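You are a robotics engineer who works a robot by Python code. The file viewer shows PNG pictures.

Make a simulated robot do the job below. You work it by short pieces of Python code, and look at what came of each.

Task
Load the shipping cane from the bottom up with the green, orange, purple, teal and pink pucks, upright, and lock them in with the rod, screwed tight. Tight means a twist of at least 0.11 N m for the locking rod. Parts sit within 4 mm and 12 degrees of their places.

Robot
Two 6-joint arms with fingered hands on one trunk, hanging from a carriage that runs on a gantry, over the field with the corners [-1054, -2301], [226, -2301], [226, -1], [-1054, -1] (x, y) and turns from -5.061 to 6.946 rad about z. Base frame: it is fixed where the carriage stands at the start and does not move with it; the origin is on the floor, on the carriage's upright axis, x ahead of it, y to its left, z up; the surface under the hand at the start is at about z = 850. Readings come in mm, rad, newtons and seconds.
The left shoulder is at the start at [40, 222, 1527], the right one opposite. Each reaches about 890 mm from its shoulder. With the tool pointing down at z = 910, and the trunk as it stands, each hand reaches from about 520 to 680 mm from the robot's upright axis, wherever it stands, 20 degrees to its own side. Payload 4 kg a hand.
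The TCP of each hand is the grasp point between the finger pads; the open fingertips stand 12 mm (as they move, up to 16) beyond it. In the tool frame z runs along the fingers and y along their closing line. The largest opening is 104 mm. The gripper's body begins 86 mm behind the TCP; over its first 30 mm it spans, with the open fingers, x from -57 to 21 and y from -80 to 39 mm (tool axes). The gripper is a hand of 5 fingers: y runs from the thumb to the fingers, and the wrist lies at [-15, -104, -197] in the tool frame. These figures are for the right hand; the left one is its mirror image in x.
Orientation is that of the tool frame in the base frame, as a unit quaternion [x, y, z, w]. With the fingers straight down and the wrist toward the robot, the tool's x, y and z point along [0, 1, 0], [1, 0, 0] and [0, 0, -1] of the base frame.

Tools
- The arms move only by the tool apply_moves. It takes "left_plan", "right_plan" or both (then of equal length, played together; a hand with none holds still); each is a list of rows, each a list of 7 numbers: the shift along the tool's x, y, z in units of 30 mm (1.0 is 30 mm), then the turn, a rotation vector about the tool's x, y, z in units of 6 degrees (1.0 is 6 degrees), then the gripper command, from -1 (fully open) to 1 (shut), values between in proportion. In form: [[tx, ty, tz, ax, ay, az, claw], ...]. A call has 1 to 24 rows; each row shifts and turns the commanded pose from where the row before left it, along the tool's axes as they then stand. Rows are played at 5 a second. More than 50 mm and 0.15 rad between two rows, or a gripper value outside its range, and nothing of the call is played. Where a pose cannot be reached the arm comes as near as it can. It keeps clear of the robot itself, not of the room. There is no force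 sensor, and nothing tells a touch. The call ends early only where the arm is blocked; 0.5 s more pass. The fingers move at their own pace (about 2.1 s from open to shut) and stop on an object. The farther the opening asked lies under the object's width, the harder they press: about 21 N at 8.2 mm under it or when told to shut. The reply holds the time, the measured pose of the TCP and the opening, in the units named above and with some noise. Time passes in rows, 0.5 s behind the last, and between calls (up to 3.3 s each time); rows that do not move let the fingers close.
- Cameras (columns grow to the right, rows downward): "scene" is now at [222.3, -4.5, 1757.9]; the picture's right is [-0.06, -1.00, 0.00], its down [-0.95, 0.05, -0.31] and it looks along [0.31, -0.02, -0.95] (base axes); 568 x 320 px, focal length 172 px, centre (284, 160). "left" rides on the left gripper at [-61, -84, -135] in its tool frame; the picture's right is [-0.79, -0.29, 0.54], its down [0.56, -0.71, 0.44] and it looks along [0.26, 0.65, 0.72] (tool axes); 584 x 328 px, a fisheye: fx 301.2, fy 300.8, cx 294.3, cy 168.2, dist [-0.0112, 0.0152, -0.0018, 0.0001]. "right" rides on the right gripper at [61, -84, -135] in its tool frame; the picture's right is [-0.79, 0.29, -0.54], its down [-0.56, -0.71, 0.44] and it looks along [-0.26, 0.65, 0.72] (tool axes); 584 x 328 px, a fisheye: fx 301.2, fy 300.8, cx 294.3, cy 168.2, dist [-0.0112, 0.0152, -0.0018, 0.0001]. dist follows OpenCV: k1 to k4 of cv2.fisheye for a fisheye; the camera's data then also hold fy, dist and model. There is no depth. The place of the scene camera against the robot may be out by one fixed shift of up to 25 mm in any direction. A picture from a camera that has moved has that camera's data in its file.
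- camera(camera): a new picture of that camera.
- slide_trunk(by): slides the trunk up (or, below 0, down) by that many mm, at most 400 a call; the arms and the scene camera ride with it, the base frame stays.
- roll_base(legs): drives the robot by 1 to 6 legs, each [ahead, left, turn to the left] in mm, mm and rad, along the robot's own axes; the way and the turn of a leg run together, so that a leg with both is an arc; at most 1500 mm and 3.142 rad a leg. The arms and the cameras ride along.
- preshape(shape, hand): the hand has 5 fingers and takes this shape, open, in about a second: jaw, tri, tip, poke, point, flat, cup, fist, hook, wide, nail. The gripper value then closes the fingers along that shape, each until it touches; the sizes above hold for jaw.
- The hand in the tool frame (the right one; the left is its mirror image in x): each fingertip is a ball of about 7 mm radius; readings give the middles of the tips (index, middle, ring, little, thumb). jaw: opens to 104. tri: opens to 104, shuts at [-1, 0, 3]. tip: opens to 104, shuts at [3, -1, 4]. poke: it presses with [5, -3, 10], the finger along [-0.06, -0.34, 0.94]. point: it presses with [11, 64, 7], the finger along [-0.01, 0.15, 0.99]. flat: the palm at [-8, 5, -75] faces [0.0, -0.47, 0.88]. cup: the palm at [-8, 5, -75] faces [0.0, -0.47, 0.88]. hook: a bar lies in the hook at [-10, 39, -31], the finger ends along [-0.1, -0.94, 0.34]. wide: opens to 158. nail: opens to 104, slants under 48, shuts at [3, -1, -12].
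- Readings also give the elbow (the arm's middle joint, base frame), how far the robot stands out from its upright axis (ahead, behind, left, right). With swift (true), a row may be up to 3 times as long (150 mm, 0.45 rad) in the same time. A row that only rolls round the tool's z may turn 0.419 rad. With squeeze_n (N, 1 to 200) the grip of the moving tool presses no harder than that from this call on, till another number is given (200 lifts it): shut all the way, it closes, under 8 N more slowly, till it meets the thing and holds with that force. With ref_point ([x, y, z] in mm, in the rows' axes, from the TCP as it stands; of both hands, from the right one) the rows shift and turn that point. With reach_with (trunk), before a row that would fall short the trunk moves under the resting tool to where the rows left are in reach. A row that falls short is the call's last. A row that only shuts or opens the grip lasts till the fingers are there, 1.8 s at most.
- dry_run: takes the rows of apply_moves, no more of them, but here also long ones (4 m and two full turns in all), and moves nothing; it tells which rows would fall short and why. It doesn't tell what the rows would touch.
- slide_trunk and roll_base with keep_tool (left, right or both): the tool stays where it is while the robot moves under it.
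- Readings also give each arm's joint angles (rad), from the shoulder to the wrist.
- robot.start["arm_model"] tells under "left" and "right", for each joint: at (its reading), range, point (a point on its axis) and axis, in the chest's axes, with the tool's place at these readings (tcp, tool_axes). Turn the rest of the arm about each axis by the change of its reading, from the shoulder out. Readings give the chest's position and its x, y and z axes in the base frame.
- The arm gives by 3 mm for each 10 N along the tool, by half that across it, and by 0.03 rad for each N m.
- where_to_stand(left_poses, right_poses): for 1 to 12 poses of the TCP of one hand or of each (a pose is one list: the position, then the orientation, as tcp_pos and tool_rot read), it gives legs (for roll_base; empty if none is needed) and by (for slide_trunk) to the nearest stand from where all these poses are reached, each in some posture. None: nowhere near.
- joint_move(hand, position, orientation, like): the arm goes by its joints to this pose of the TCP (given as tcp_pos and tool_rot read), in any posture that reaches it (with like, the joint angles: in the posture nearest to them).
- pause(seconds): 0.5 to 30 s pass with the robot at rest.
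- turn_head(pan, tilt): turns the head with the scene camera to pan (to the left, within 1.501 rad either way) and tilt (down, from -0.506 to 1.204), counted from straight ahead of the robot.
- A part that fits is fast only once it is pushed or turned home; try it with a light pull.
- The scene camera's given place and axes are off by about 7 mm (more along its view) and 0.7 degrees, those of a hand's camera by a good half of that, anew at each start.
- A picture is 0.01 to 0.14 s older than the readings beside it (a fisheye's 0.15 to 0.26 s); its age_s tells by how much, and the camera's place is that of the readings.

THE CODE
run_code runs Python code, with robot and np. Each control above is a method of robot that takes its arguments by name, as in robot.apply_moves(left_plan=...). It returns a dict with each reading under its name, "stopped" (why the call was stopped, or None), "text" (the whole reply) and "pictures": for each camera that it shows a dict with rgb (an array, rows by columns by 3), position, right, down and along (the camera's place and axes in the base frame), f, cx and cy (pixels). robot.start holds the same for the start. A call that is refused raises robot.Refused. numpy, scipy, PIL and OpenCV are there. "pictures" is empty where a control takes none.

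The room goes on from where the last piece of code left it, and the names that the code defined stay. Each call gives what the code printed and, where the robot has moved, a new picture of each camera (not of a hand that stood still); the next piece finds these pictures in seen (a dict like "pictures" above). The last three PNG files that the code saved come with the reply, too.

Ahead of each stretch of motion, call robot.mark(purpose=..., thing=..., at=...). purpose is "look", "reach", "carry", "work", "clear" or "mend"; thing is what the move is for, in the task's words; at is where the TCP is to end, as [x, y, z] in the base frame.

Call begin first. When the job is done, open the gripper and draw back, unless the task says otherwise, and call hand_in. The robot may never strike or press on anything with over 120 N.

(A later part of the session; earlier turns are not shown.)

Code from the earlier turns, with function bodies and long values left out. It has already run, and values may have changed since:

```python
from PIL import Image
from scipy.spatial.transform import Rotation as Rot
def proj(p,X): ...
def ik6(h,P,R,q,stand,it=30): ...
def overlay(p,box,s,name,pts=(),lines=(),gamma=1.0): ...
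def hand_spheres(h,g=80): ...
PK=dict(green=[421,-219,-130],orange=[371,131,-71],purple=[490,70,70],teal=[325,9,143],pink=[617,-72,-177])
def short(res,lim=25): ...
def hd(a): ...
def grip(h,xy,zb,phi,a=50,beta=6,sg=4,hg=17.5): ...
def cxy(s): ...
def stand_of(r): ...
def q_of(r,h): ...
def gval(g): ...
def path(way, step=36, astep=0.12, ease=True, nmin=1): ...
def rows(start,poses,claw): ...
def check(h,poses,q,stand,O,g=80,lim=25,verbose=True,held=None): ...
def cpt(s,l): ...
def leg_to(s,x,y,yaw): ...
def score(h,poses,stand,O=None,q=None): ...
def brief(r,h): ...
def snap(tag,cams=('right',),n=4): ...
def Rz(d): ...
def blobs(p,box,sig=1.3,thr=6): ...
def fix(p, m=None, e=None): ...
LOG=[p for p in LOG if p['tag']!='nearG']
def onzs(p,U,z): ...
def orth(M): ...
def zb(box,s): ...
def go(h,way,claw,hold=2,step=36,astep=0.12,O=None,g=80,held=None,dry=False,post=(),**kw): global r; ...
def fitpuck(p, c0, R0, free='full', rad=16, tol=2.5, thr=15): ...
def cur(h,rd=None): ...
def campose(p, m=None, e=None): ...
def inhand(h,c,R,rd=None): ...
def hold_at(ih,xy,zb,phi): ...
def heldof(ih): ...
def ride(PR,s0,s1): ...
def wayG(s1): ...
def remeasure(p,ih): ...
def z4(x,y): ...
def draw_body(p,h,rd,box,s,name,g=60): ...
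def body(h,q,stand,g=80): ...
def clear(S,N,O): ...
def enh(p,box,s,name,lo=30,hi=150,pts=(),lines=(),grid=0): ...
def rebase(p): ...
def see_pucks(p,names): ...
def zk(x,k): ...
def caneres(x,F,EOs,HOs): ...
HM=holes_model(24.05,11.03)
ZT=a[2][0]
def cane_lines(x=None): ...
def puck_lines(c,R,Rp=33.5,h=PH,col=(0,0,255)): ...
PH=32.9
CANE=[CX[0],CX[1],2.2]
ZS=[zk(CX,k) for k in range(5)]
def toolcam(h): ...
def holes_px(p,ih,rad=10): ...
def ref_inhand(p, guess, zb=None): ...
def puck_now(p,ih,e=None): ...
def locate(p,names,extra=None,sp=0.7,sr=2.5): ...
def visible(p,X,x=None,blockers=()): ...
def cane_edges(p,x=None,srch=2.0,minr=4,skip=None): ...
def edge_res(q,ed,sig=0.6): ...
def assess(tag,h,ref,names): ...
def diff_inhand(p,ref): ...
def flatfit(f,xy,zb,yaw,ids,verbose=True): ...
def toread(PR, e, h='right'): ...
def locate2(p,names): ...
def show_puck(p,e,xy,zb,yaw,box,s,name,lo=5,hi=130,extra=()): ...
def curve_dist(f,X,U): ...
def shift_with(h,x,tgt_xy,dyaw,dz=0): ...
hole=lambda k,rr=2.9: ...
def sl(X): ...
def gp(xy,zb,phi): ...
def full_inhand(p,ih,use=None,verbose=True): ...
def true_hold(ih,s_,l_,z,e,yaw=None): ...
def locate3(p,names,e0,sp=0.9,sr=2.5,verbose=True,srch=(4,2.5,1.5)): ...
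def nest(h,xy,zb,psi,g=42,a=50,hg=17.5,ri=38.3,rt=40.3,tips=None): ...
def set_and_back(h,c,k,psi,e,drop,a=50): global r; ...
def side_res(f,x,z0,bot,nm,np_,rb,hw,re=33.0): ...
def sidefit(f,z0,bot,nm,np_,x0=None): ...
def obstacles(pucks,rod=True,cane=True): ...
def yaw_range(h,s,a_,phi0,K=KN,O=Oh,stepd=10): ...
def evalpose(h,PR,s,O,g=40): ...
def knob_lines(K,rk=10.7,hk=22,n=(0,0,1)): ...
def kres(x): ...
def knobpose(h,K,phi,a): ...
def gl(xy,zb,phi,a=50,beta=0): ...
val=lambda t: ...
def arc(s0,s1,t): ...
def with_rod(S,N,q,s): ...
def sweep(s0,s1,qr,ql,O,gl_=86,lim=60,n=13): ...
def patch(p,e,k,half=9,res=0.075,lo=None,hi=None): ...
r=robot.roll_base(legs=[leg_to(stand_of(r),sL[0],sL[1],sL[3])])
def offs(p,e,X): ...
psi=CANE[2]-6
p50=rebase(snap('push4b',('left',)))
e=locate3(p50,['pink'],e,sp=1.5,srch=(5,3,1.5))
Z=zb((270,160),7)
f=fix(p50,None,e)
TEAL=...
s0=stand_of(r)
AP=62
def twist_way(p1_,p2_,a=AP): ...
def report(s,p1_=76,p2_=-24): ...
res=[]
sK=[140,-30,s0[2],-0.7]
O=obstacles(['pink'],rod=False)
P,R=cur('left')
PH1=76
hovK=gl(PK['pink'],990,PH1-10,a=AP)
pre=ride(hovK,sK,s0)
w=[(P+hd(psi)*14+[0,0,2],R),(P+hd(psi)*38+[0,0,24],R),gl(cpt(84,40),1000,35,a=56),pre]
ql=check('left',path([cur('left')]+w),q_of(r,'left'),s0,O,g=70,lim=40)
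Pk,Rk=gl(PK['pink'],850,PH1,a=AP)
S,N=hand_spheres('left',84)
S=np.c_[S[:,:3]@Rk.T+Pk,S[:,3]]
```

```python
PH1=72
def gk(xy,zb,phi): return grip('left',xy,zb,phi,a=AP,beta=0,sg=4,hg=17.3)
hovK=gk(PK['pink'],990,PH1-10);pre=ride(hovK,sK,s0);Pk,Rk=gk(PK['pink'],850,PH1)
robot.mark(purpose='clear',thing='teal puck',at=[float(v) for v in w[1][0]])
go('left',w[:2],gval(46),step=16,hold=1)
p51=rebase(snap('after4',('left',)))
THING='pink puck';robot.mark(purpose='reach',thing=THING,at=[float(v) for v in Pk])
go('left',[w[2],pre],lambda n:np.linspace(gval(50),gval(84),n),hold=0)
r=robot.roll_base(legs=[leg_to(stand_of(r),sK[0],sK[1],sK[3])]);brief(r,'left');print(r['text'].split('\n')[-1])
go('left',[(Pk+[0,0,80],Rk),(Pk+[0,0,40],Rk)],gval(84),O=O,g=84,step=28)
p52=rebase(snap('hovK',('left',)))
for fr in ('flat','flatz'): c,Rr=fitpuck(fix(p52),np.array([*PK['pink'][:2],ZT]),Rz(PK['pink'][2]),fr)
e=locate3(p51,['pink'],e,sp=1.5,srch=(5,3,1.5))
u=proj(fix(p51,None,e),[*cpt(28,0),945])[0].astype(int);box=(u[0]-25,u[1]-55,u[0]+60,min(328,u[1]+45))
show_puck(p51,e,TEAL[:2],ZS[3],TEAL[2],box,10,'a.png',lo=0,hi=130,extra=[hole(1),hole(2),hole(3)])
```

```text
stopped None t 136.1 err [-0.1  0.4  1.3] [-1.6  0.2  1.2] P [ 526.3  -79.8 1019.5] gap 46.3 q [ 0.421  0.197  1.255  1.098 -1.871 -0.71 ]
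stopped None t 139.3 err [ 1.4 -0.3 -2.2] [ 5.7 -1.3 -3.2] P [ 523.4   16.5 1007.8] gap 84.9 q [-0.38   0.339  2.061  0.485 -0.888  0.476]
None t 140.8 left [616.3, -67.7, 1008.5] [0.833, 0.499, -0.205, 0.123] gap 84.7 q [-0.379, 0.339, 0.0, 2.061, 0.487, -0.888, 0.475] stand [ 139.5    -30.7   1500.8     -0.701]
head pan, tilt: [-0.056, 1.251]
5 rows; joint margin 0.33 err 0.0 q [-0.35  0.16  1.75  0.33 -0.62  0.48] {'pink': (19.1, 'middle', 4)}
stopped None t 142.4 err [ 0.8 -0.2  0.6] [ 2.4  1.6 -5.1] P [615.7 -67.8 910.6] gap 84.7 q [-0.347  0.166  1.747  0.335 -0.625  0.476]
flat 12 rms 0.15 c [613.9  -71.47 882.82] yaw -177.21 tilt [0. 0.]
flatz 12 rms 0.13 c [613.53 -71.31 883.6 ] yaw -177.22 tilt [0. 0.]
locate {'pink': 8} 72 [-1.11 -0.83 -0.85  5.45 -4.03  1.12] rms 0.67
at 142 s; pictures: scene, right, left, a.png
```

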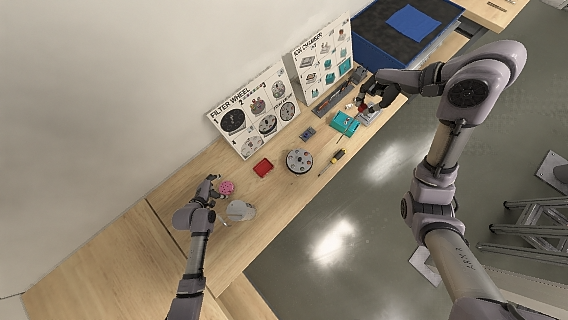

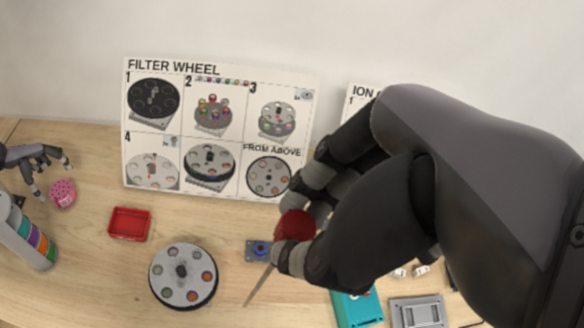

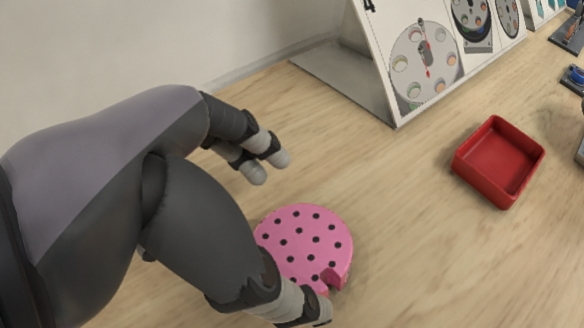

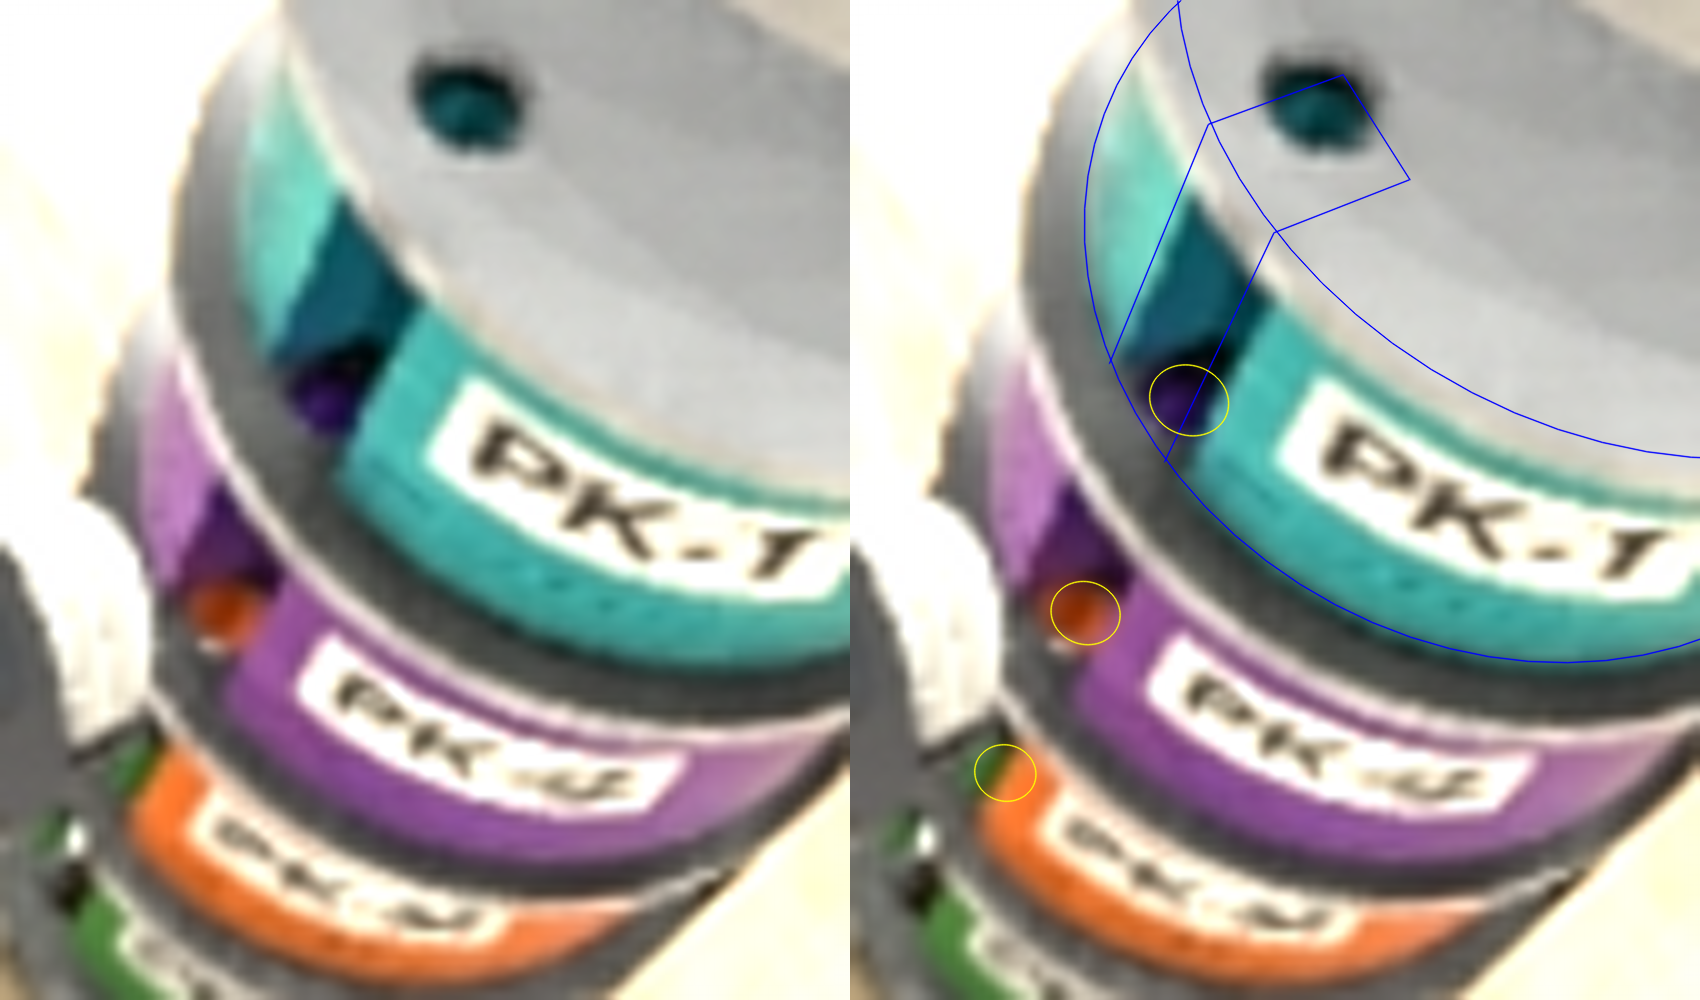

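```python
Pk,Rk=gk([613.7,-71.4],850.5,PH1)
go('left',[(Pk+[0,0,20],Rk),(Pk,Rk)],gval(82),step=16)
p53=rebase(snap('atK5',('left',)))
c,Rr=fitpuck(fix(p53),np.array([613.7,-71.4,ZT]),Rz(PK['pink'][2]),'flatz')
want=Rk.T@(np.array([613.7,-71.4,850.5+17.2])-Pk)
Pc,Rc=p53['tool'];pc=Rc.T@(c-[0,0,15.7]-Pc);print('puck centre in tool',pc,'want',want)
```

```text
stopped None t 143.7 err [ 2.5 -0.8  0.9] [-3.2 -6.6  3.2] P [617.9 -67.  871.3] gap 83.6 q [-0.305  0.148  1.592  0.384 -0.51   0.398]
flatz 12 rms 0.15 c [613.58 -71.93 884.1 ] yaw -177.23 tilt [0. 0.]
puck centre in tool [-4.072 -2.499  5.58 ] want [-3.485  0.     4.966]
at 144 s; pictures: scene, left
```

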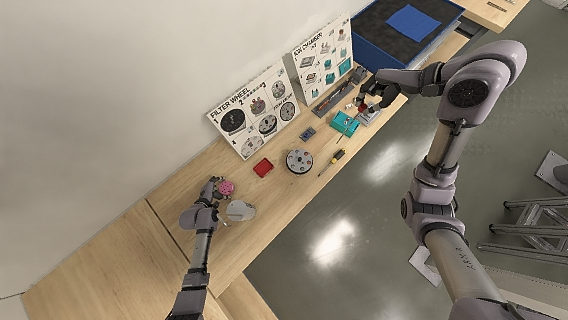

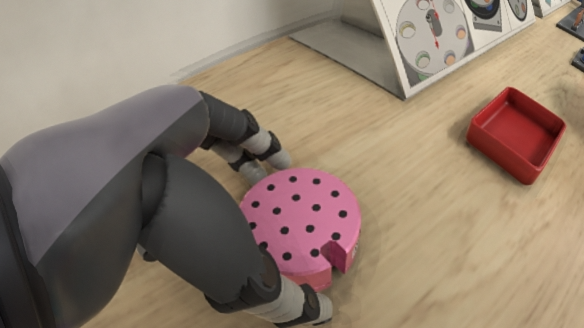

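```python
d=np.array([-0.4,-1.8,0.4])/30
r=robot.apply_moves(left_plan=[[*d,0,0,0,gval(77)],[0,0,0,0,0,0,1.0],[0,0,0,0,0,0,1.0]]);brief(r,'left');print(r['left_fingertips'])
p54=rebase(snap('gripK5',('left',)));P,R=p54['tool']
IH=full_inhand(p54,(R.T@(np.r_[c[:2],851]-P),R.T@Rz(PK['pink'][2])));c0,R0p=puck_now(p54,IH)
y0=np.degrees(np.arctan2(R0p[1,0],R0p[0,0]))%360
robot.mark(purpose='work',thing=THING,at=[float(v) for v in hold_at(IH,c0[:2],c0[2],y0-98)[0]])
w=[hold_at(IH,c0[:2],c0[2]+6,y0-3)]+[hold_at(IH,c0[:2],c0[2]+8,y0-t) for t in (20,40,60,80)]+[hold_at(IH,c0[:2],c0[2]+5,y0-98)]
go('left',w,1.0,O=obstacles([],rod=False),g=60,astep=0.13)
p55=rebase(snap('twist',('left',)));IH=full_inhand(p55,IH);c1,R1p=puck_now(p55,IH)
```

```text
None t 145.8 left [614.3, -65.1, 870.2] [0.784, 0.571, -0.194, 0.145] gap 55.6 q [-0.311, 0.145, 0.0, 1.592, 0.382, -0.508, 0.398] stand [ 140.     -30.7   1500.8     -0.701]
[[-8.9, 36.9, 3.8], [10.2, 34.6, 4.4], [25.5, -7.1, -62.1], [42.3, -10.0, -66.7], [0.2, -37.5, 2.8]]
full 13 change [ 0.48  0.01 -0.94 -0.13  0.44 -0.31] rms 0.061
puck bottom [613.22 -71.92 850.06] s,l 155.34 -5.34 yaw -177.59 tilt [-0.43 -0.15]
15 rows; joint margin 0.38 err 0.0 q [ 0.49  0.23  0.68  0.89 -1.63 -1.46] {'table': (9.9, 'middle', 14), 'tube': (23.5, 'housing', 0)}
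stopped None t 149.5 err [-1.  -1.  -0.3] [-6.4  0.6  2. ] P [618.2 -75.4 874.4] gap 55.8 q [ 0.489  0.225  0.684  0.894 -1.625 -1.456]
full 13 change [ 0.38  0.53 -0.53  0.43 -0.46  0.23] rms 0.08
puck bottom [611.5  -72.14 854.24] s,l 153.6 -5.49 yaw 84.74 tilt [ 0.44 -0.13]
at 149 s; pictures: scene, left
```

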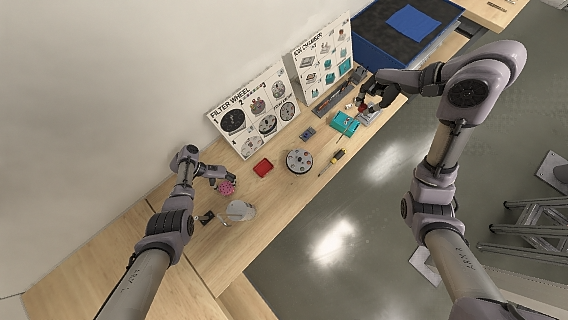

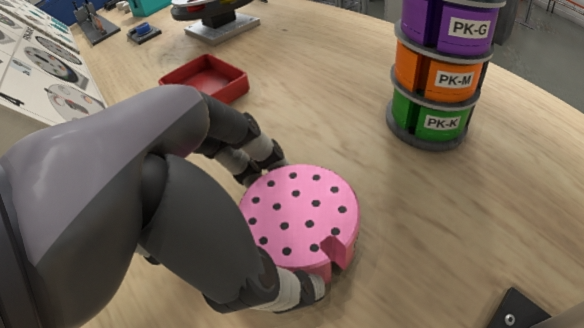

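```python
import inspect
print(brief(r) if 'brief' in globals() else None)
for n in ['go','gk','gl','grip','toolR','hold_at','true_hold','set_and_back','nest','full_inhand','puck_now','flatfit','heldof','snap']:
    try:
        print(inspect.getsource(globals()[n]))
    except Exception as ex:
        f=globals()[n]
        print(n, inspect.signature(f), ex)
print(IH)
```

```text
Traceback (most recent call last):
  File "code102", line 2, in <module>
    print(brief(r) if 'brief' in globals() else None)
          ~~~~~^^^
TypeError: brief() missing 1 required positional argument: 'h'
at 149 s; pictures: none, as the robot has not moved
```

```python
pS,pL=snap('pk5',('scene','left'))
rebase(pL)
Image.fromarray(pS['rgb']).resize((1136,640),Image.BICUBIC).save('s.png')
Image.fromarray(pL['rgb']).resize((1168,656),Image.BICUBIC).save('l.png')
ih=full_inhand(pL,IH);c,Rp=puck_now(pL,ih)
print(cur('left'))
O=obstacles([],rod=False)
xy=c[:2]
way=[(gk(xy,850.5+dz,ph)) for ph,dz in ((-26,0),(0,4),(25,5),(50,4),(72,0))]
ps=path(way);q=check('left',ps,q_of(r,'left'),stand_of(r),O,g=84,verbose=2)
print(way[0])
```

```text
full 13 change [-0.01  0.   -0.01  0.    0.02  0.01] rms 0.08
puck bottom [611.5  -72.16 854.23] s,l 153.6 -5.51 yaw 84.75 tilt [ 0.44 -0.11]
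(array([618.187, -75.396, 874.406]), array([[ 0.793, -0.433, -0.427],
       [-0.384, -0.901,  0.201],
       [-0.472,  0.004, -0.881]]))
0 [616. -74. 871.] [ 0.45  0.24  0.75  0.92 -1.6  -1.4 ] 0.4 0.06
1 [617. -74. 872.] [ 0.37  0.26  0.87  1.   -1.57 -1.28] 0.44 0.13
2 [617. -73. 873.] [ 0.29  0.29  0.98  1.06 -1.51 -1.17] 0.5 0.11
3 [617. -72. 874.] [ 0.23  0.31  1.08  1.11 -1.44 -1.07] 0.57 0.11
4 [617. -72. 875.] [ 0.16  0.33  1.16  1.14 -1.36 -0.96] 0.65 0.1
5 [617. -71. 875.] [ 0.09  0.35  1.24  1.16 -1.27 -0.86] 0.73 0.1
6 [617. -71. 875.] [ 0.03  0.36  1.31  1.17 -1.18 -0.76] 0.76 0.1
7 [616. -70. 875.] [-0.03  0.36  1.38  1.16 -1.09 -0.66] 0.76 0.1
8 [616. -69. 875.] [-0.08  0.36  1.43  1.13 -1.   -0.55] 0.76 0.11
9 [616. -69. 875.] [-0.13  0.35  1.49  1.08 -0.9  -0.43] 0.75 0.12
10 [615. -68. 875.] [-0.18  0.33  1.53  1.   -0.82 -0.31] 0.73 0.12
11 [615. -68. 875.] [-0.22  0.3   1.57  0.9  -0.74 -0.17] 0.7 0.13
12 [615. -68. 874.] [-0.26  0.26  1.59  0.78 -0.67 -0.03] 0.66 0.15
13 [614. -67. 873.] [-0.28  0.22  1.6   0.64 -0.6   0.13] 0.62 0.16
14 [613. -67. 871.] [-0.3   0.17  1.6   0.47 -0.54  0.3 ] 0.57 0.17
15 [613. -67. 870.] [-0.31  0.14  1.6   0.38 -0.52  0.4 ] 0.55 0.09
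16 rows; joint margin 0.4 err 0.0 q [-0.31  0.14  1.6   0.38 -0.52  0.4 ] {'table': (5.7, 'middle', 15), 'tube': (20.2, 'housing', 14)}
(array([616.357, -74.528, 870.449]), array([[ 0.794, -0.438, -0.422],
       [-0.387, -0.899,  0.206],
       [-0.469,  0.   , -0.883]]))
at 149 s; pictures: s.png, l.png
```

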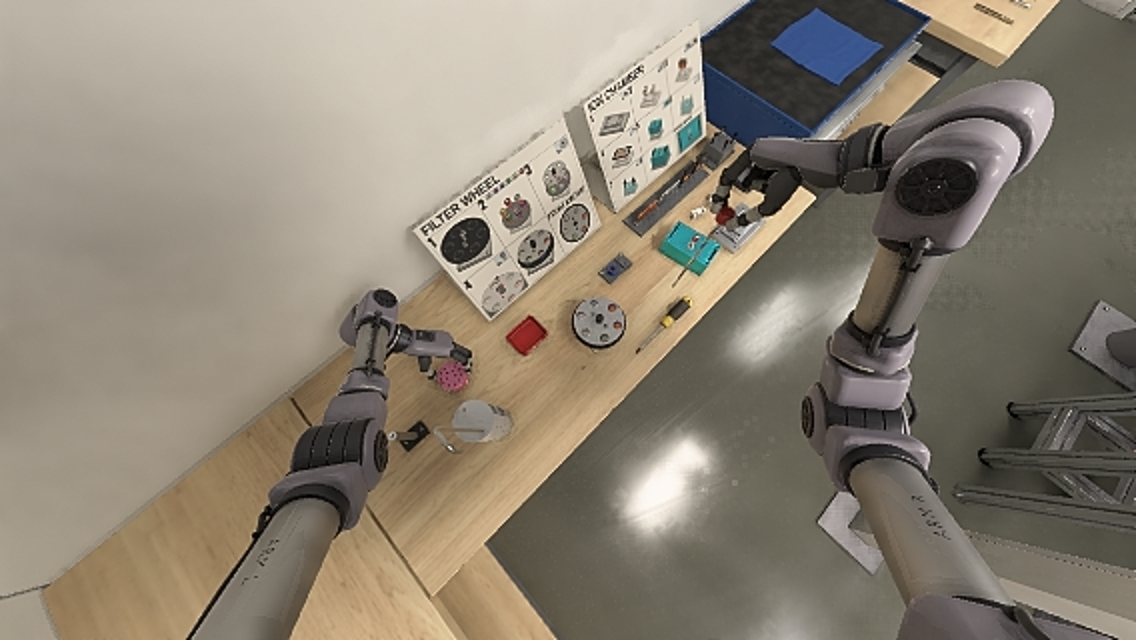

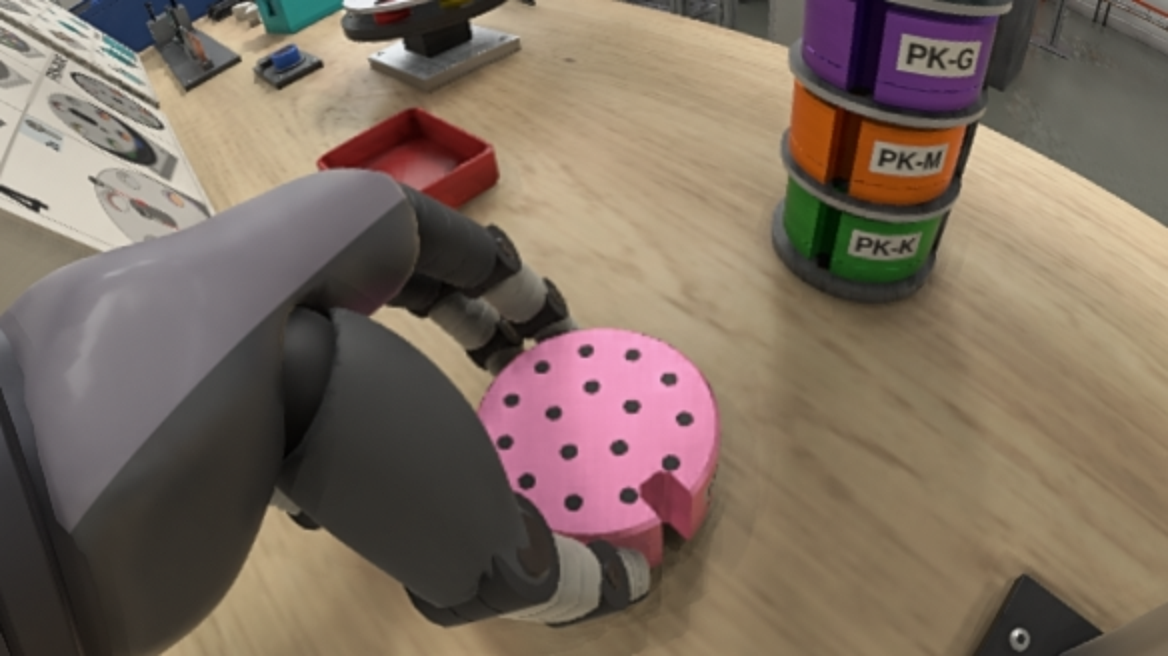

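```python
P,R=cur('left')
robot.mark(purpose='work',thing='pink puck',at=[float(v) for v in P-[0,0,3.9]])
r=robot.apply_moves(left_plan=rows((P,R),[(P-[0,0,3.9],R)],1.0)+[[0,0,0,0,0,0,1.0],[0,0,0,0,0,0,gval(86)]]);brief(r,'left')
robot.mark(purpose='reach',thing='pink puck',at=[float(v) for v in gk(xy,850.5,72)[0]])
way=[(gk(xy,850.5+dz,ph)) for ph,dz in ((0,4),(25,5),(50,4),(72,0.5))]
go('left',way,gval(86),O=O,g=86,astep=0.135)
pL=rebase(snap('pk6',('left',)))
cc,RR=fitpuck(fix(pL),np.r_[xy,850.3+PH],Rz(84.75),free='full')
P,R=pL['tool'];print('in tool',R.T@(cc-[0,0,PH-17.3]-P))
Image.fromarray(pL['rgb']).resize((1168,656),Image.BICUBIC).save('l.png')
```

```text
None t 151.3 left [617.2, -74.1, 872.0] [0.946, -0.215, -0.238, -0.053] gap 87.1 q [0.504, 0.223, 0.0, 0.644, 0.888, -1.609, -1.475] stand [ 140.     -30.8   1500.8     -0.701]
14 rows; joint margin 0.41 err 0.0 q [-0.31  0.14  1.6   0.38 -0.52  0.4 ] {'table': (6.2, 'middle', 13), 'tube': (20.5, 'housing', 12)}
stopped None t 154.6 err [ 1.3 -1.5 -0.4] [ 1.9  5.8 -4.5] P [614.5 -68.6 870.6] gap 86.9 q [-0.304  0.145  1.597  0.387 -0.531  0.393]
full 11 rms 0.08 c [611.06 -69.25 882.79] yaw 84.57 tilt [-0.31 -0.32]
in tool [-0.141 -3.076  4.091]
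at 155 s; pictures: scene, left, l.png
```

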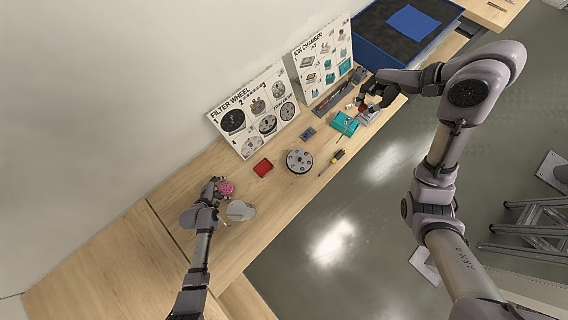

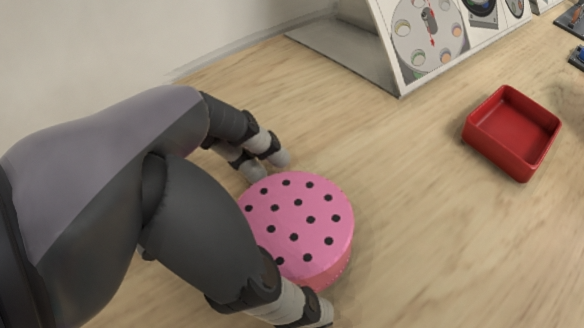

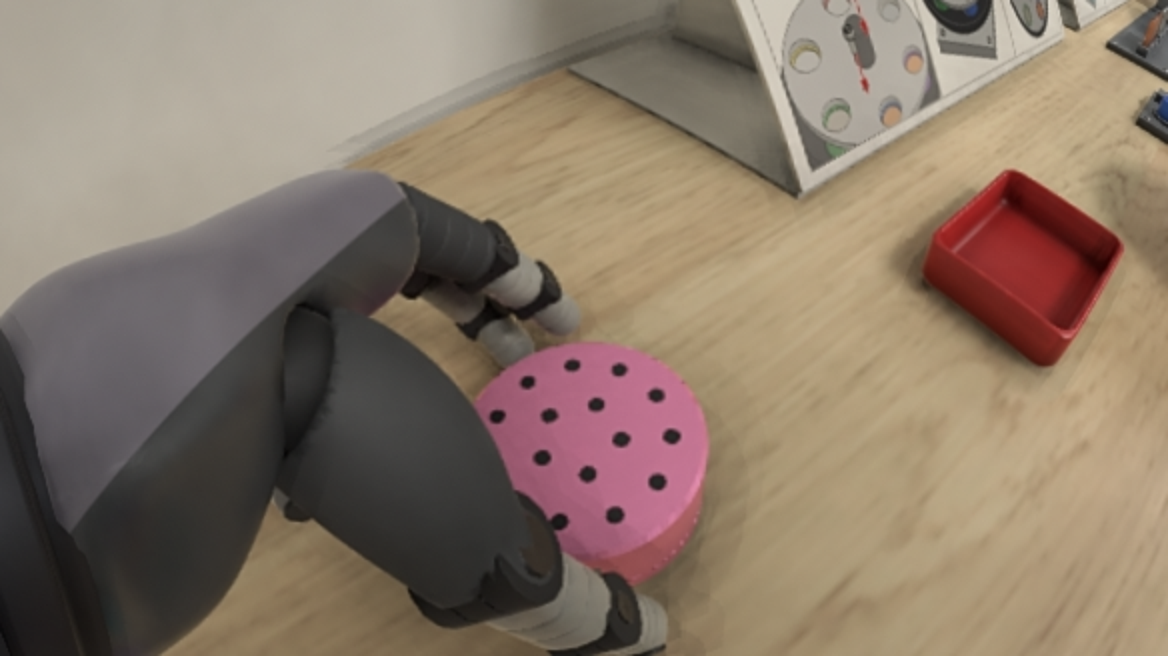

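```python
P,R=cur('left')
d=np.array([-0.141,-3.076,4.091])-np.array([-3.5,-0.5,5])
Pn=P+R@d;print(R@d)
r=robot.apply_moves(left_plan=rows((P,R),[(Pn,R)],gval(78))+[[0,0,0,0,0,0,1.0],[0,0,0,0,0,0,1.0]]);brief(r,'left')
pL=rebase(snap('pk7',('left',)))
cc,RR=fitpuck(fix(pL),cc,RR,free='full',rad=8)
P,R=pL['tool'];IH=(R.T@(cc-RR[:,2]*PH-P),R.T@RR);print(IH,r['left_fingertips'])
IH=full_inhand(pL,IH);c,Rp=puck_now(pL,IH)
Image.fromarray(pL['rgb']).resize((1168,656),Image.BICUBIC).save('l.png')
```

```text
[-1.388  4.03  -0.759]
None t 156.5 left [612.7, -62.9, 870.4] [0.786, 0.569, -0.197, 0.139] gap 57.1 q [-0.318, 0.152, 0.0, 1.604, 0.396, -0.525, 0.391] stand [ 140.     -30.8   1500.8     -0.701]
full 13 rms 0.12 c [611.82 -70.82 882.94] yaw 84.86 tilt [-0.45 -0.09]
(array([ 3.426,  2.445, 21.568]), array([[ 0.86 , -0.195, -0.472],
       [-0.227, -0.974, -0.013],
       [-0.457,  0.118, -0.882]])) [[-8.5, 39.3, 4.5], [10.2, 35.3, 4.3], [26.7, -7.2, -58.5], [41.3, -8.0, -64.6], [-0.5, -35.2, 2.8]]
full 15 change [ 0.06  0.21  0.32  0.1   0.13 -0.02] rms 0.061
puck bottom [611.84 -70.73 850.36] s,l 154.0 -4.09 yaw 84.84 tilt [-0.33  0.03]
at 156 s; pictures: scene, left, l.png
```

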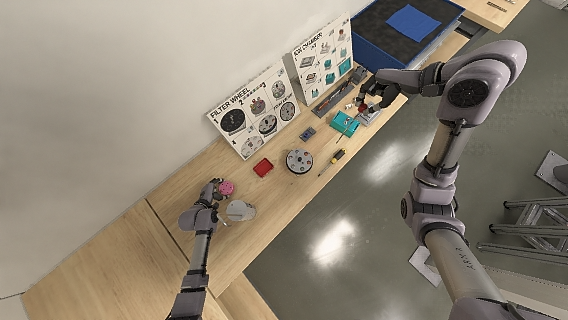

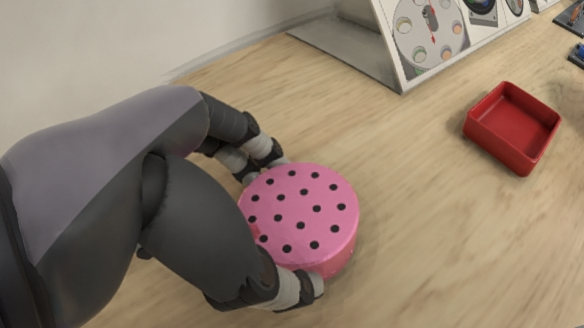

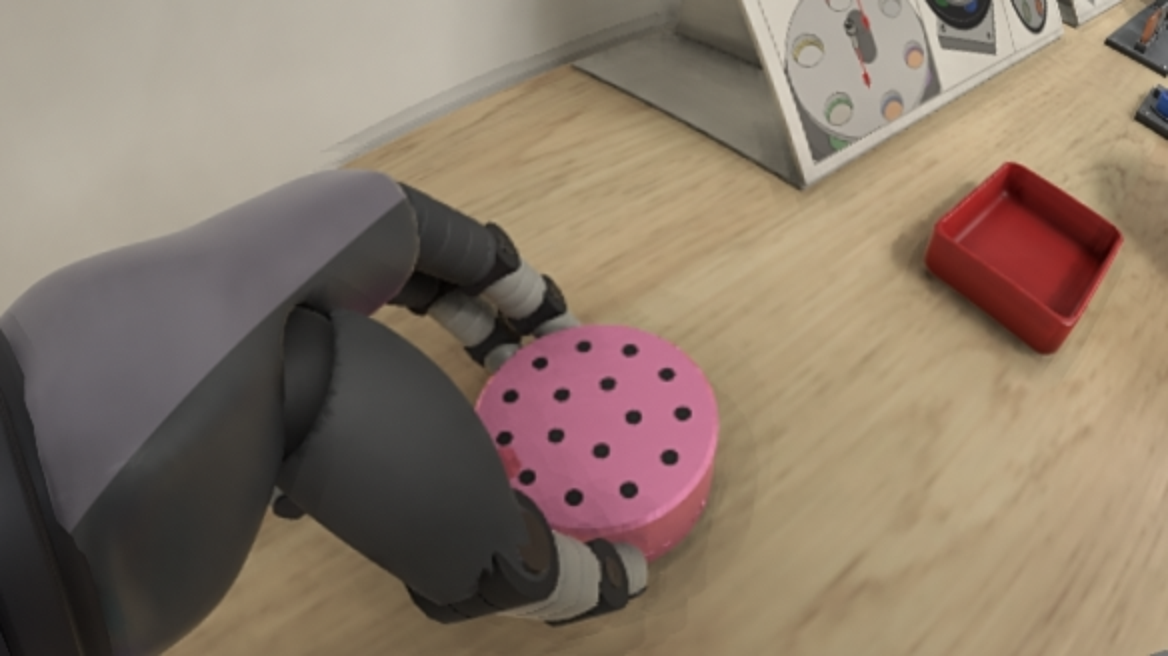

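```python
eL=np.array([-1,-0.8,-0.6,0,0,0.])
xy=c[:2]
way=[hold_at(IH,xy,880,80),hold_at(IH,cpt(125,-8),965,35),true_hold(IH,76,-20,ZS[4]+2.5,eL)]
ps=path([cur('left')]+way);q=check('left',ps,q_of(r,'left'),stand_of(r),O,g=58,verbose=2,held=heldof(IH),lim=40)
for s_,l_ in ((76,-20),(50,-17),(35,-15),(28,-14),(25,-13),(23,-13),(20,-12),(23,-8),(23,-4),(23,0)):
    P,R=hold_at(IH,cpt(s_,l_),ZS[4]+2,CANE[2]);q,er,m=ik6('left',P,R,q,stand_of(r))
    S,N=body('left',q,stand_of(r),58);tips=np.array(r['left_fingertips'])@R.T+P
    print(s_,l_,short(clear(S,N,O),15),m.round(2),np.c_[sl(tips),tips[:,2].round(1)][[0,1,4]].tolist())
```

```text
0 [613. -63. 889.] [-0.33  0.18  1.68  0.44 -0.59  0.36] 0.59 0.07
1 [613. -63. 912.] [-0.34  0.25  1.76  0.56 -0.68  0.27] 0.6 0.11
2 [611. -64. 928.] [-0.33  0.31  1.81  0.67 -0.76  0.18] 0.55 0.12
3 [608. -65. 941.] [-0.32  0.36  1.84  0.78 -0.83  0.08] 0.52 0.11
4 [605. -66. 952.] [-0.3   0.4   1.86  0.88 -0.9  -0.01] 0.51 0.1
5 [601. -67. 962.] [-0.27  0.43  1.87  0.96 -0.98 -0.1 ] 0.5 0.09
6 [596. -69. 971.] [-0.25  0.46  1.87  1.03 -1.06 -0.18] 0.49 0.08
7 [591. -71. 981.] [-0.21  0.47  1.87  1.09 -1.15 -0.26] 0.49 0.09
8 [585. -72. 992.] [-0.17  0.48  1.88  1.13 -1.25 -0.33] 0.48 0.1
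9 [ 578.  -75. 1002.] [-0.14  0.47  1.88  1.16 -1.35 -0.39] 0.48 0.1
10 [ 569.  -78. 1012.] [-0.1   0.45  1.89  1.18 -1.46 -0.44] 0.47 0.11
11 [ 559.  -82. 1022.] [-0.06  0.42  1.9   1.18 -1.57 -0.49] 0.44 0.11
12 [ 549.  -86. 1031.] [-0.03  0.38  1.91  1.17 -1.69 -0.54] 0.32 0.12
13 [ 543.  -88. 1035.] [-0.01  0.35  1.92  1.16 -1.74 -0.57] 0.26 0.06
14 rows; joint margin 0.26 err 0.0 q [-0.01  0.35  1.92  1.16 -1.74 -0.57] {'table': (18.5, 'PUCK', 0), 'cane': (7.9, 'PUCK', 13), 'tube': (32.9, 'link', 0)}
76 -20 {} 0.26 [[65.1, -55.79, 1033.5], [82.2, -55.57, 1025.0], [89.68, 15.0, 1032.1]]
50 -17 {} 0.26 [[39.1, -52.79, 1033.5], [56.2, -52.57, 1025.0], [63.68, 18.0, 1032.1]]
35 -15 {'cane': (8.1, 'index')} 0.26 [[24.1, -50.79, 1033.5], [41.2, -50.57, 1025.0], [48.68, 20.0, 1032.1]]
28 -14 {'cane': (2.8, 'thumb')} 0.26 [[17.1, -49.79, 1033.5], [34.2, -49.57, 1025.0], [41.68, 21.0, 1032.1]]
25 -13 {'cane': (0.6, 'thumb')} 0.26 [[14.1, -48.79, 1033.5], [31.2, -48.57, 1025.0], [38.68, 22.0, 1032.1]]
23 -13 {'cane': (-1.1, 'thumb')} 0.26 [[12.1, -48.79, 1033.5], [29.2, -48.57, 1025.0], [36.68, 22.0, 1032.1]]
20 -12 {'cane': (-3.1, 'thumb')} 0.26 [[9.1, -47.79, 1033.5], [26.2, -47.57, 1025.0], [33.68, 23.0, 1032.1]]
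23 -8 {'cane': (-2.9, 'index')} 0.27 [[12.1, -43.79, 1033.5], [29.2, -43.57, 1025.0], [36.68, 27.0, 1032.1]]
23 -4 {'cane': (-6.7, 'index')} 0.28 [[12.1, -39.79, 1033.5], [29.2, -39.57, 1025.0], [36.68, 31.0, 1032.1]]
23 0 {'cane': (-10.4, 'index')} 0.27 [[12.1, -35.79, 1033.5], [29.2, -35.57, 1025.0], [36.68, 35.0, 1032.1]]
at 156 s; pictures: none, as the robot has not moved
```

```python
for s_ in (28,26,24,22):
    out=[]
    for l_ in (-15,-13,-12,-11,-10,-9):
        P,R=hold_at(IH,cpt(s_,l_),ZS[4]+1.5,CANE[2]);q,er,m=ik6('left',P,R,q,stand_of(r))
        S,N=body('left',q,stand_of(r),58);v=clear(S,N,O)['cane'];out.append((l_,float(v[0]),v[1][0]))
    print(s_,out)
robot.mark(purpose='carry',thing='pink puck',at=[float(v) for v in hold_at(IH,cpt(25,-12),ZS[4],CANE[2])[0]])
way=[hold_at(IH,xy,880,80),hold_at(IH,cpt(125,-8),965,35),true_hold(IH,78,-16,ZS[4]+2.0,eL)]
go('left',way,1.0,O=O,g=58,held=heldof(IH),hold=3)
pL=rebase(snap('pk8',('left',)))
IH=full_inhand(pL,IH)
e=locate3(pL,[],np.array([-1,-0.8,-0.6,5,-3.5,1.]));c,Rp=puck_now(pL,IH,e)
overlay(fix(pL,None,e),(0,0,584,328),2,'l.png',lines=cane_lines())
```

```text
28 [(-15, 2.4, 't'), (-13, 3.3, 't'), (-12, 2.6, 'i'), (-11, 1.6, 'i'), (-10, 0.7, 'i'), (-9, -0.2, 'i')]
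26 [(-15, 0.6, 't'), (-13, 1.5, 't'), (-12, 1.9, 'i'), (-11, 0.9, 'i'), (-10, -0.0, 'i'), (-9, -1.0, 'i')]
24 [(-15, -1.2, 't'), (-13, -0.2, 't'), (-12, 0.3, 't'), (-11, 0.3, 'i'), (-10, -0.6, 'i'), (-9, -1.6, 'i')]
22 [(-15, -3.0, 't'), (-13, -2.0, 't'), (-12, -1.4, 't'), (-11, -0.9, 't'), (-10, -1.2, 'i'), (-9, -2.2, 'i')]
14 rows; joint margin 0.27 err 0.0 q [-0.02  0.37  1.92  1.18 -1.74 -0.57] {'table': (18.5, 'PUCK', 0), 'cane': (9.1, 'PUCK', 13)}
stopped None t 160.0 err [-0.3 -0.2 -2.1] [  0.5 -10.2   1.8] P [ 544.4  -84.4 1032.4] gap 55.5 q [-0.019  0.36   1.918  1.159 -1.733 -0.576]
full 14 change [-0.5   0.74 -0.17  0.19 -0.4   0.16] rms 0.07
locate {} 70 [-2.06 -0.86 -0.84  2.41 -6.23 -0.51] rms 0.8
puck bottom [ 535.67  -84.86 1010.74] s,l 77.34 -15.29 yaw 2.43 tilt [-1.31 -0.35]
at 160 s; pictures: scene, left, l.png
```

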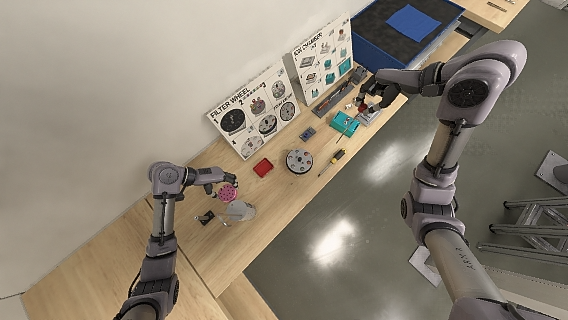

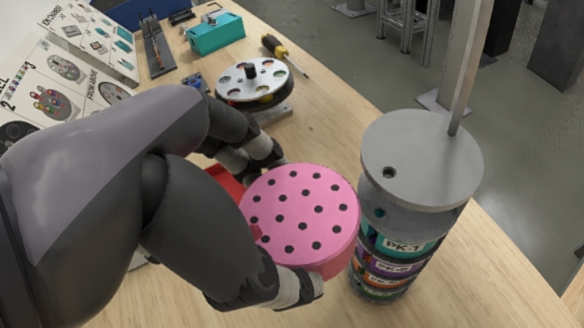

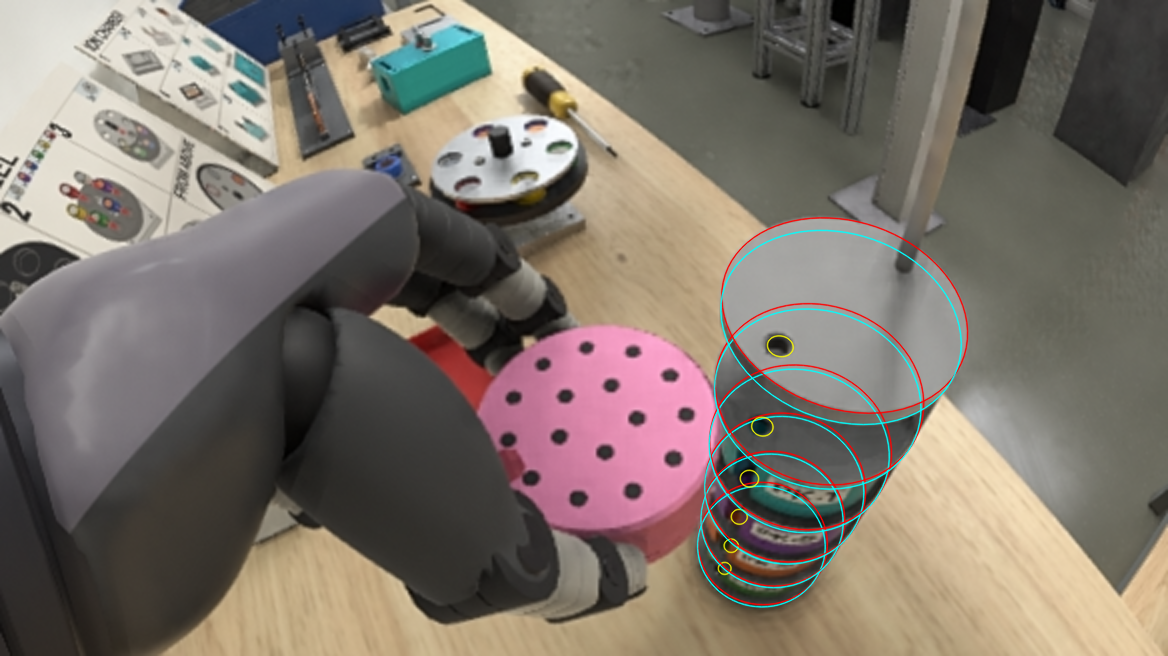

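```python
eo=offs(pL,e,c);print(eo)
def true_hold2(ih,s_,l_,z,eo,er,yaw=None):
    P,R=hold_at(ih,cpt(s_,l_),z,CANE[2] if yaw is None else yaw)
    dR=Rot.from_rotvec(-np.array(er)/1000).as_matrix();cb=P+R@ih[0];R2=dR@R
    return cb-eo[:3]-R2@ih[0],R2
go('left',[true_hold2(IH,72,-14.5,ZS[4]+2.0,eo,e[3:])],1.0,step=12,hold=2)
pL=rebase(snap('pk9',('left',)))
IH=full_inhand(pL,IH)
e=locate3(pL,[],np.array([-1.5,-0.8,-0.7,5,-3.5,1.]));c,Rp=puck_now(pL,IH,e)
```

```text
[-1.038 -0.432 -1.234  0.     0.     0.   ]
stopped None t 160.7 err [-0.8 -0.7  0.9] [-1.4  7.2 -3.4] P [ 538.6  -84.7 1036.1] gap 55.5 q [-0.019  0.367  1.916  1.196 -1.74  -0.565]
full 14 change [-0.03 -0.03 -0.06 -0.04  0.01  0.02] rms 0.069
locate {} 60 [-0.87 -1.   -2.48  1.41 -2.58  0.49] rms 0.6
puck bottom [ 529.93  -85.4  1013.26] s,l 71.58 -15.61 yaw 2.06 tilt [0.64 0.2 ]
at 161 s; pictures: scene, left
```

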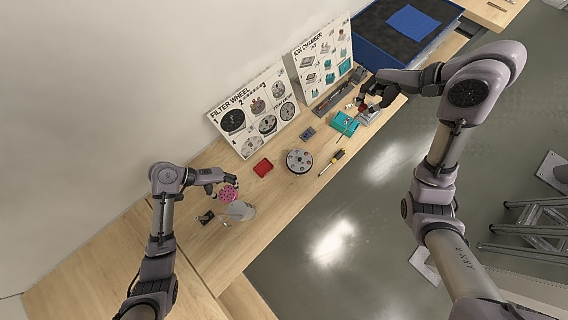

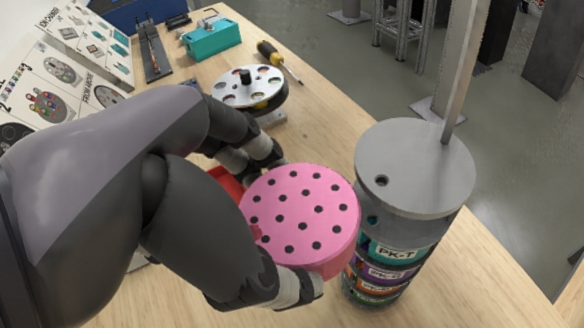

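```python
eo=offs(pL,e,c);print(eo)
eo=np.array([-0.8,-0.7,-2.0,0,0,0])
W=[true_hold2(IH,s_,l_,ZS[4]+1.7,eo,[2,-4,0]) for s_,l_ in ((50,-13.5),(27,-12.5))]
go('left',W,1.0,step=12,hold=2)
pL=rebase(snap('pk10',('left',)))
try: IH=full_inhand(pL,IH,use=None)
except Exception as ex: print(ex)
e=locate3(pL,[],np.array([-1.2,-0.8,-1.5,3,-3.5,1.]));c,Rp=puck_now(pL,IH,e)
show_puck(pL,e,c[:2],c[2],2.2,(200,110,460,320),3,'l.png',lo=5,hi=220,extra=cane_lines()[12:])
```

```text
[-0.391 -0.779 -2.689  0.     0.     0.   ]
stopped None t 162.4 err [-0.5 -0.  -0.2] [-2.8 -2.6  4.4] P [ 493.6  -83.4 1035.6] gap 55.5 q [-0.133  0.3    2.058  1.114 -1.738 -0.534]
full 3 change [-1.24 -3.02 -3.87  0.84  7.1  -4.47] rms 0.0
locate {} 62 [ 0.47  0.33 -1.36  1.55 -1.98  0.42] rms 0.67
puck bottom [ 483.61  -85.46 1009.77] s,l 25.3 -13.89 yaw -1.97 tilt [ 7.03 -0.62]
at 162 s; pictures: scene, left, l.png
```

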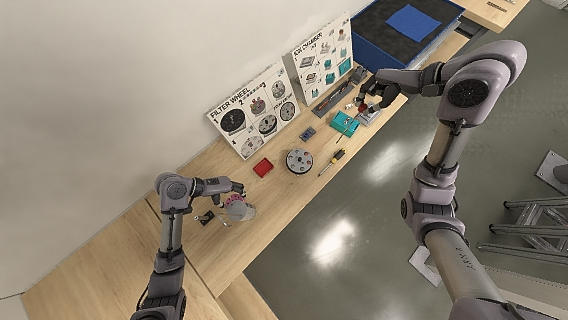

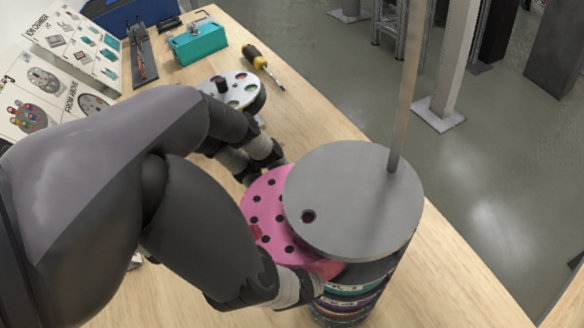

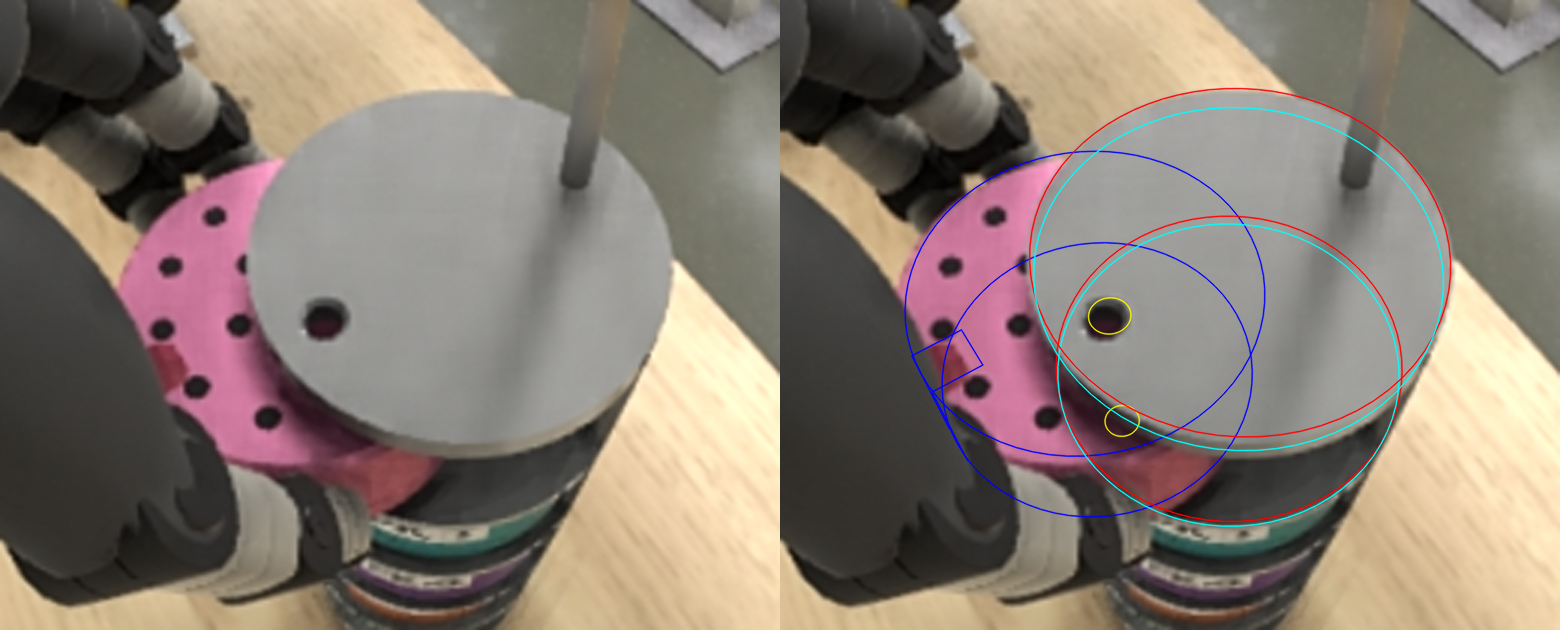

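```python
p9=[p for p in LOG if p['tag']=='pk9'][-1]
IH=(np.array([ 3.426,  2.445, 21.568]),orth(np.array([[ 0.86 , -0.195, -0.472],[-0.227, -0.974, -0.013],[-0.457,  0.118, -0.882]])))
IH=full_inhand(p9,IH);IH=full_inhand(p9,IH)
tc=toolcam('left');U=proj(tc,(HM+[0,0,PH])@IH[1].T+IH[0]);B=blobs(pL,(240,160,310,270),sig=2.2,thr=5)
for i,u in enumerate(U):
    j=np.linalg.norm(B[:,:2]-u,axis=1).argmin();d=B[j,:2]-u
    if np.linalg.norm(d)<3: print(i,u.round(1),d.round(2))
for e0 in ([-1.2,-0.8,-1.5,3,-3.5,1.],[-1.2,-2,-2,3,-3.5,1.],[-2,-2.5,-1,3,-3.5,1.]):
    e=locate3(pL,[],np.array(e0),sp=1.5,srch=(5,4,2.5,1.5))
c,Rp=puck_now(pL,IH,e)
show_puck(pL,e,c[:2],c[2],2.2,(200,110,460,320),3,'l.png',lo=5,hi=220,extra=cane_lines()[12:])
```

```text
full 14 change [-0.48  0.92  0.09  0.25 -0.27  0.16] rms 0.069
full 14 change [ 0.    0.    0.01  0.   -0.    0.  ] rms 0.069
0 [265.1 238.6] [0.55 0.04]
1 [288.7 248.8] [-0.92  0.53]
8 [271.1 181.8] [0.12 0.01]
9 [256.4 198.4] [-0.07 -0.04]
10 [253.6 219.4] [ 0.2  -0.15]
11 [279.3 218. ] [-0.78  0.06]
15 [282.3 197.6] [-1.98  0.13]
locate {} 65 [ 0.8   0.81 -1.43 -0.75 -0.84  0.14] rms 0.67
locate {} 65 [ 0.83  0.37 -1.66  0.84 -0.74  0.02] rms 0.75
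locate {} 66 [ 0.76  0.4  -1.59  0.55 -1.11  0.08] rms 0.77
puck bottom [ 486.81  -82.69 1013.38] s,l 28.61 -11.24 yaw 2.48 tilt [-0.01  0.24]
at 162 s; pictures: l.png
```

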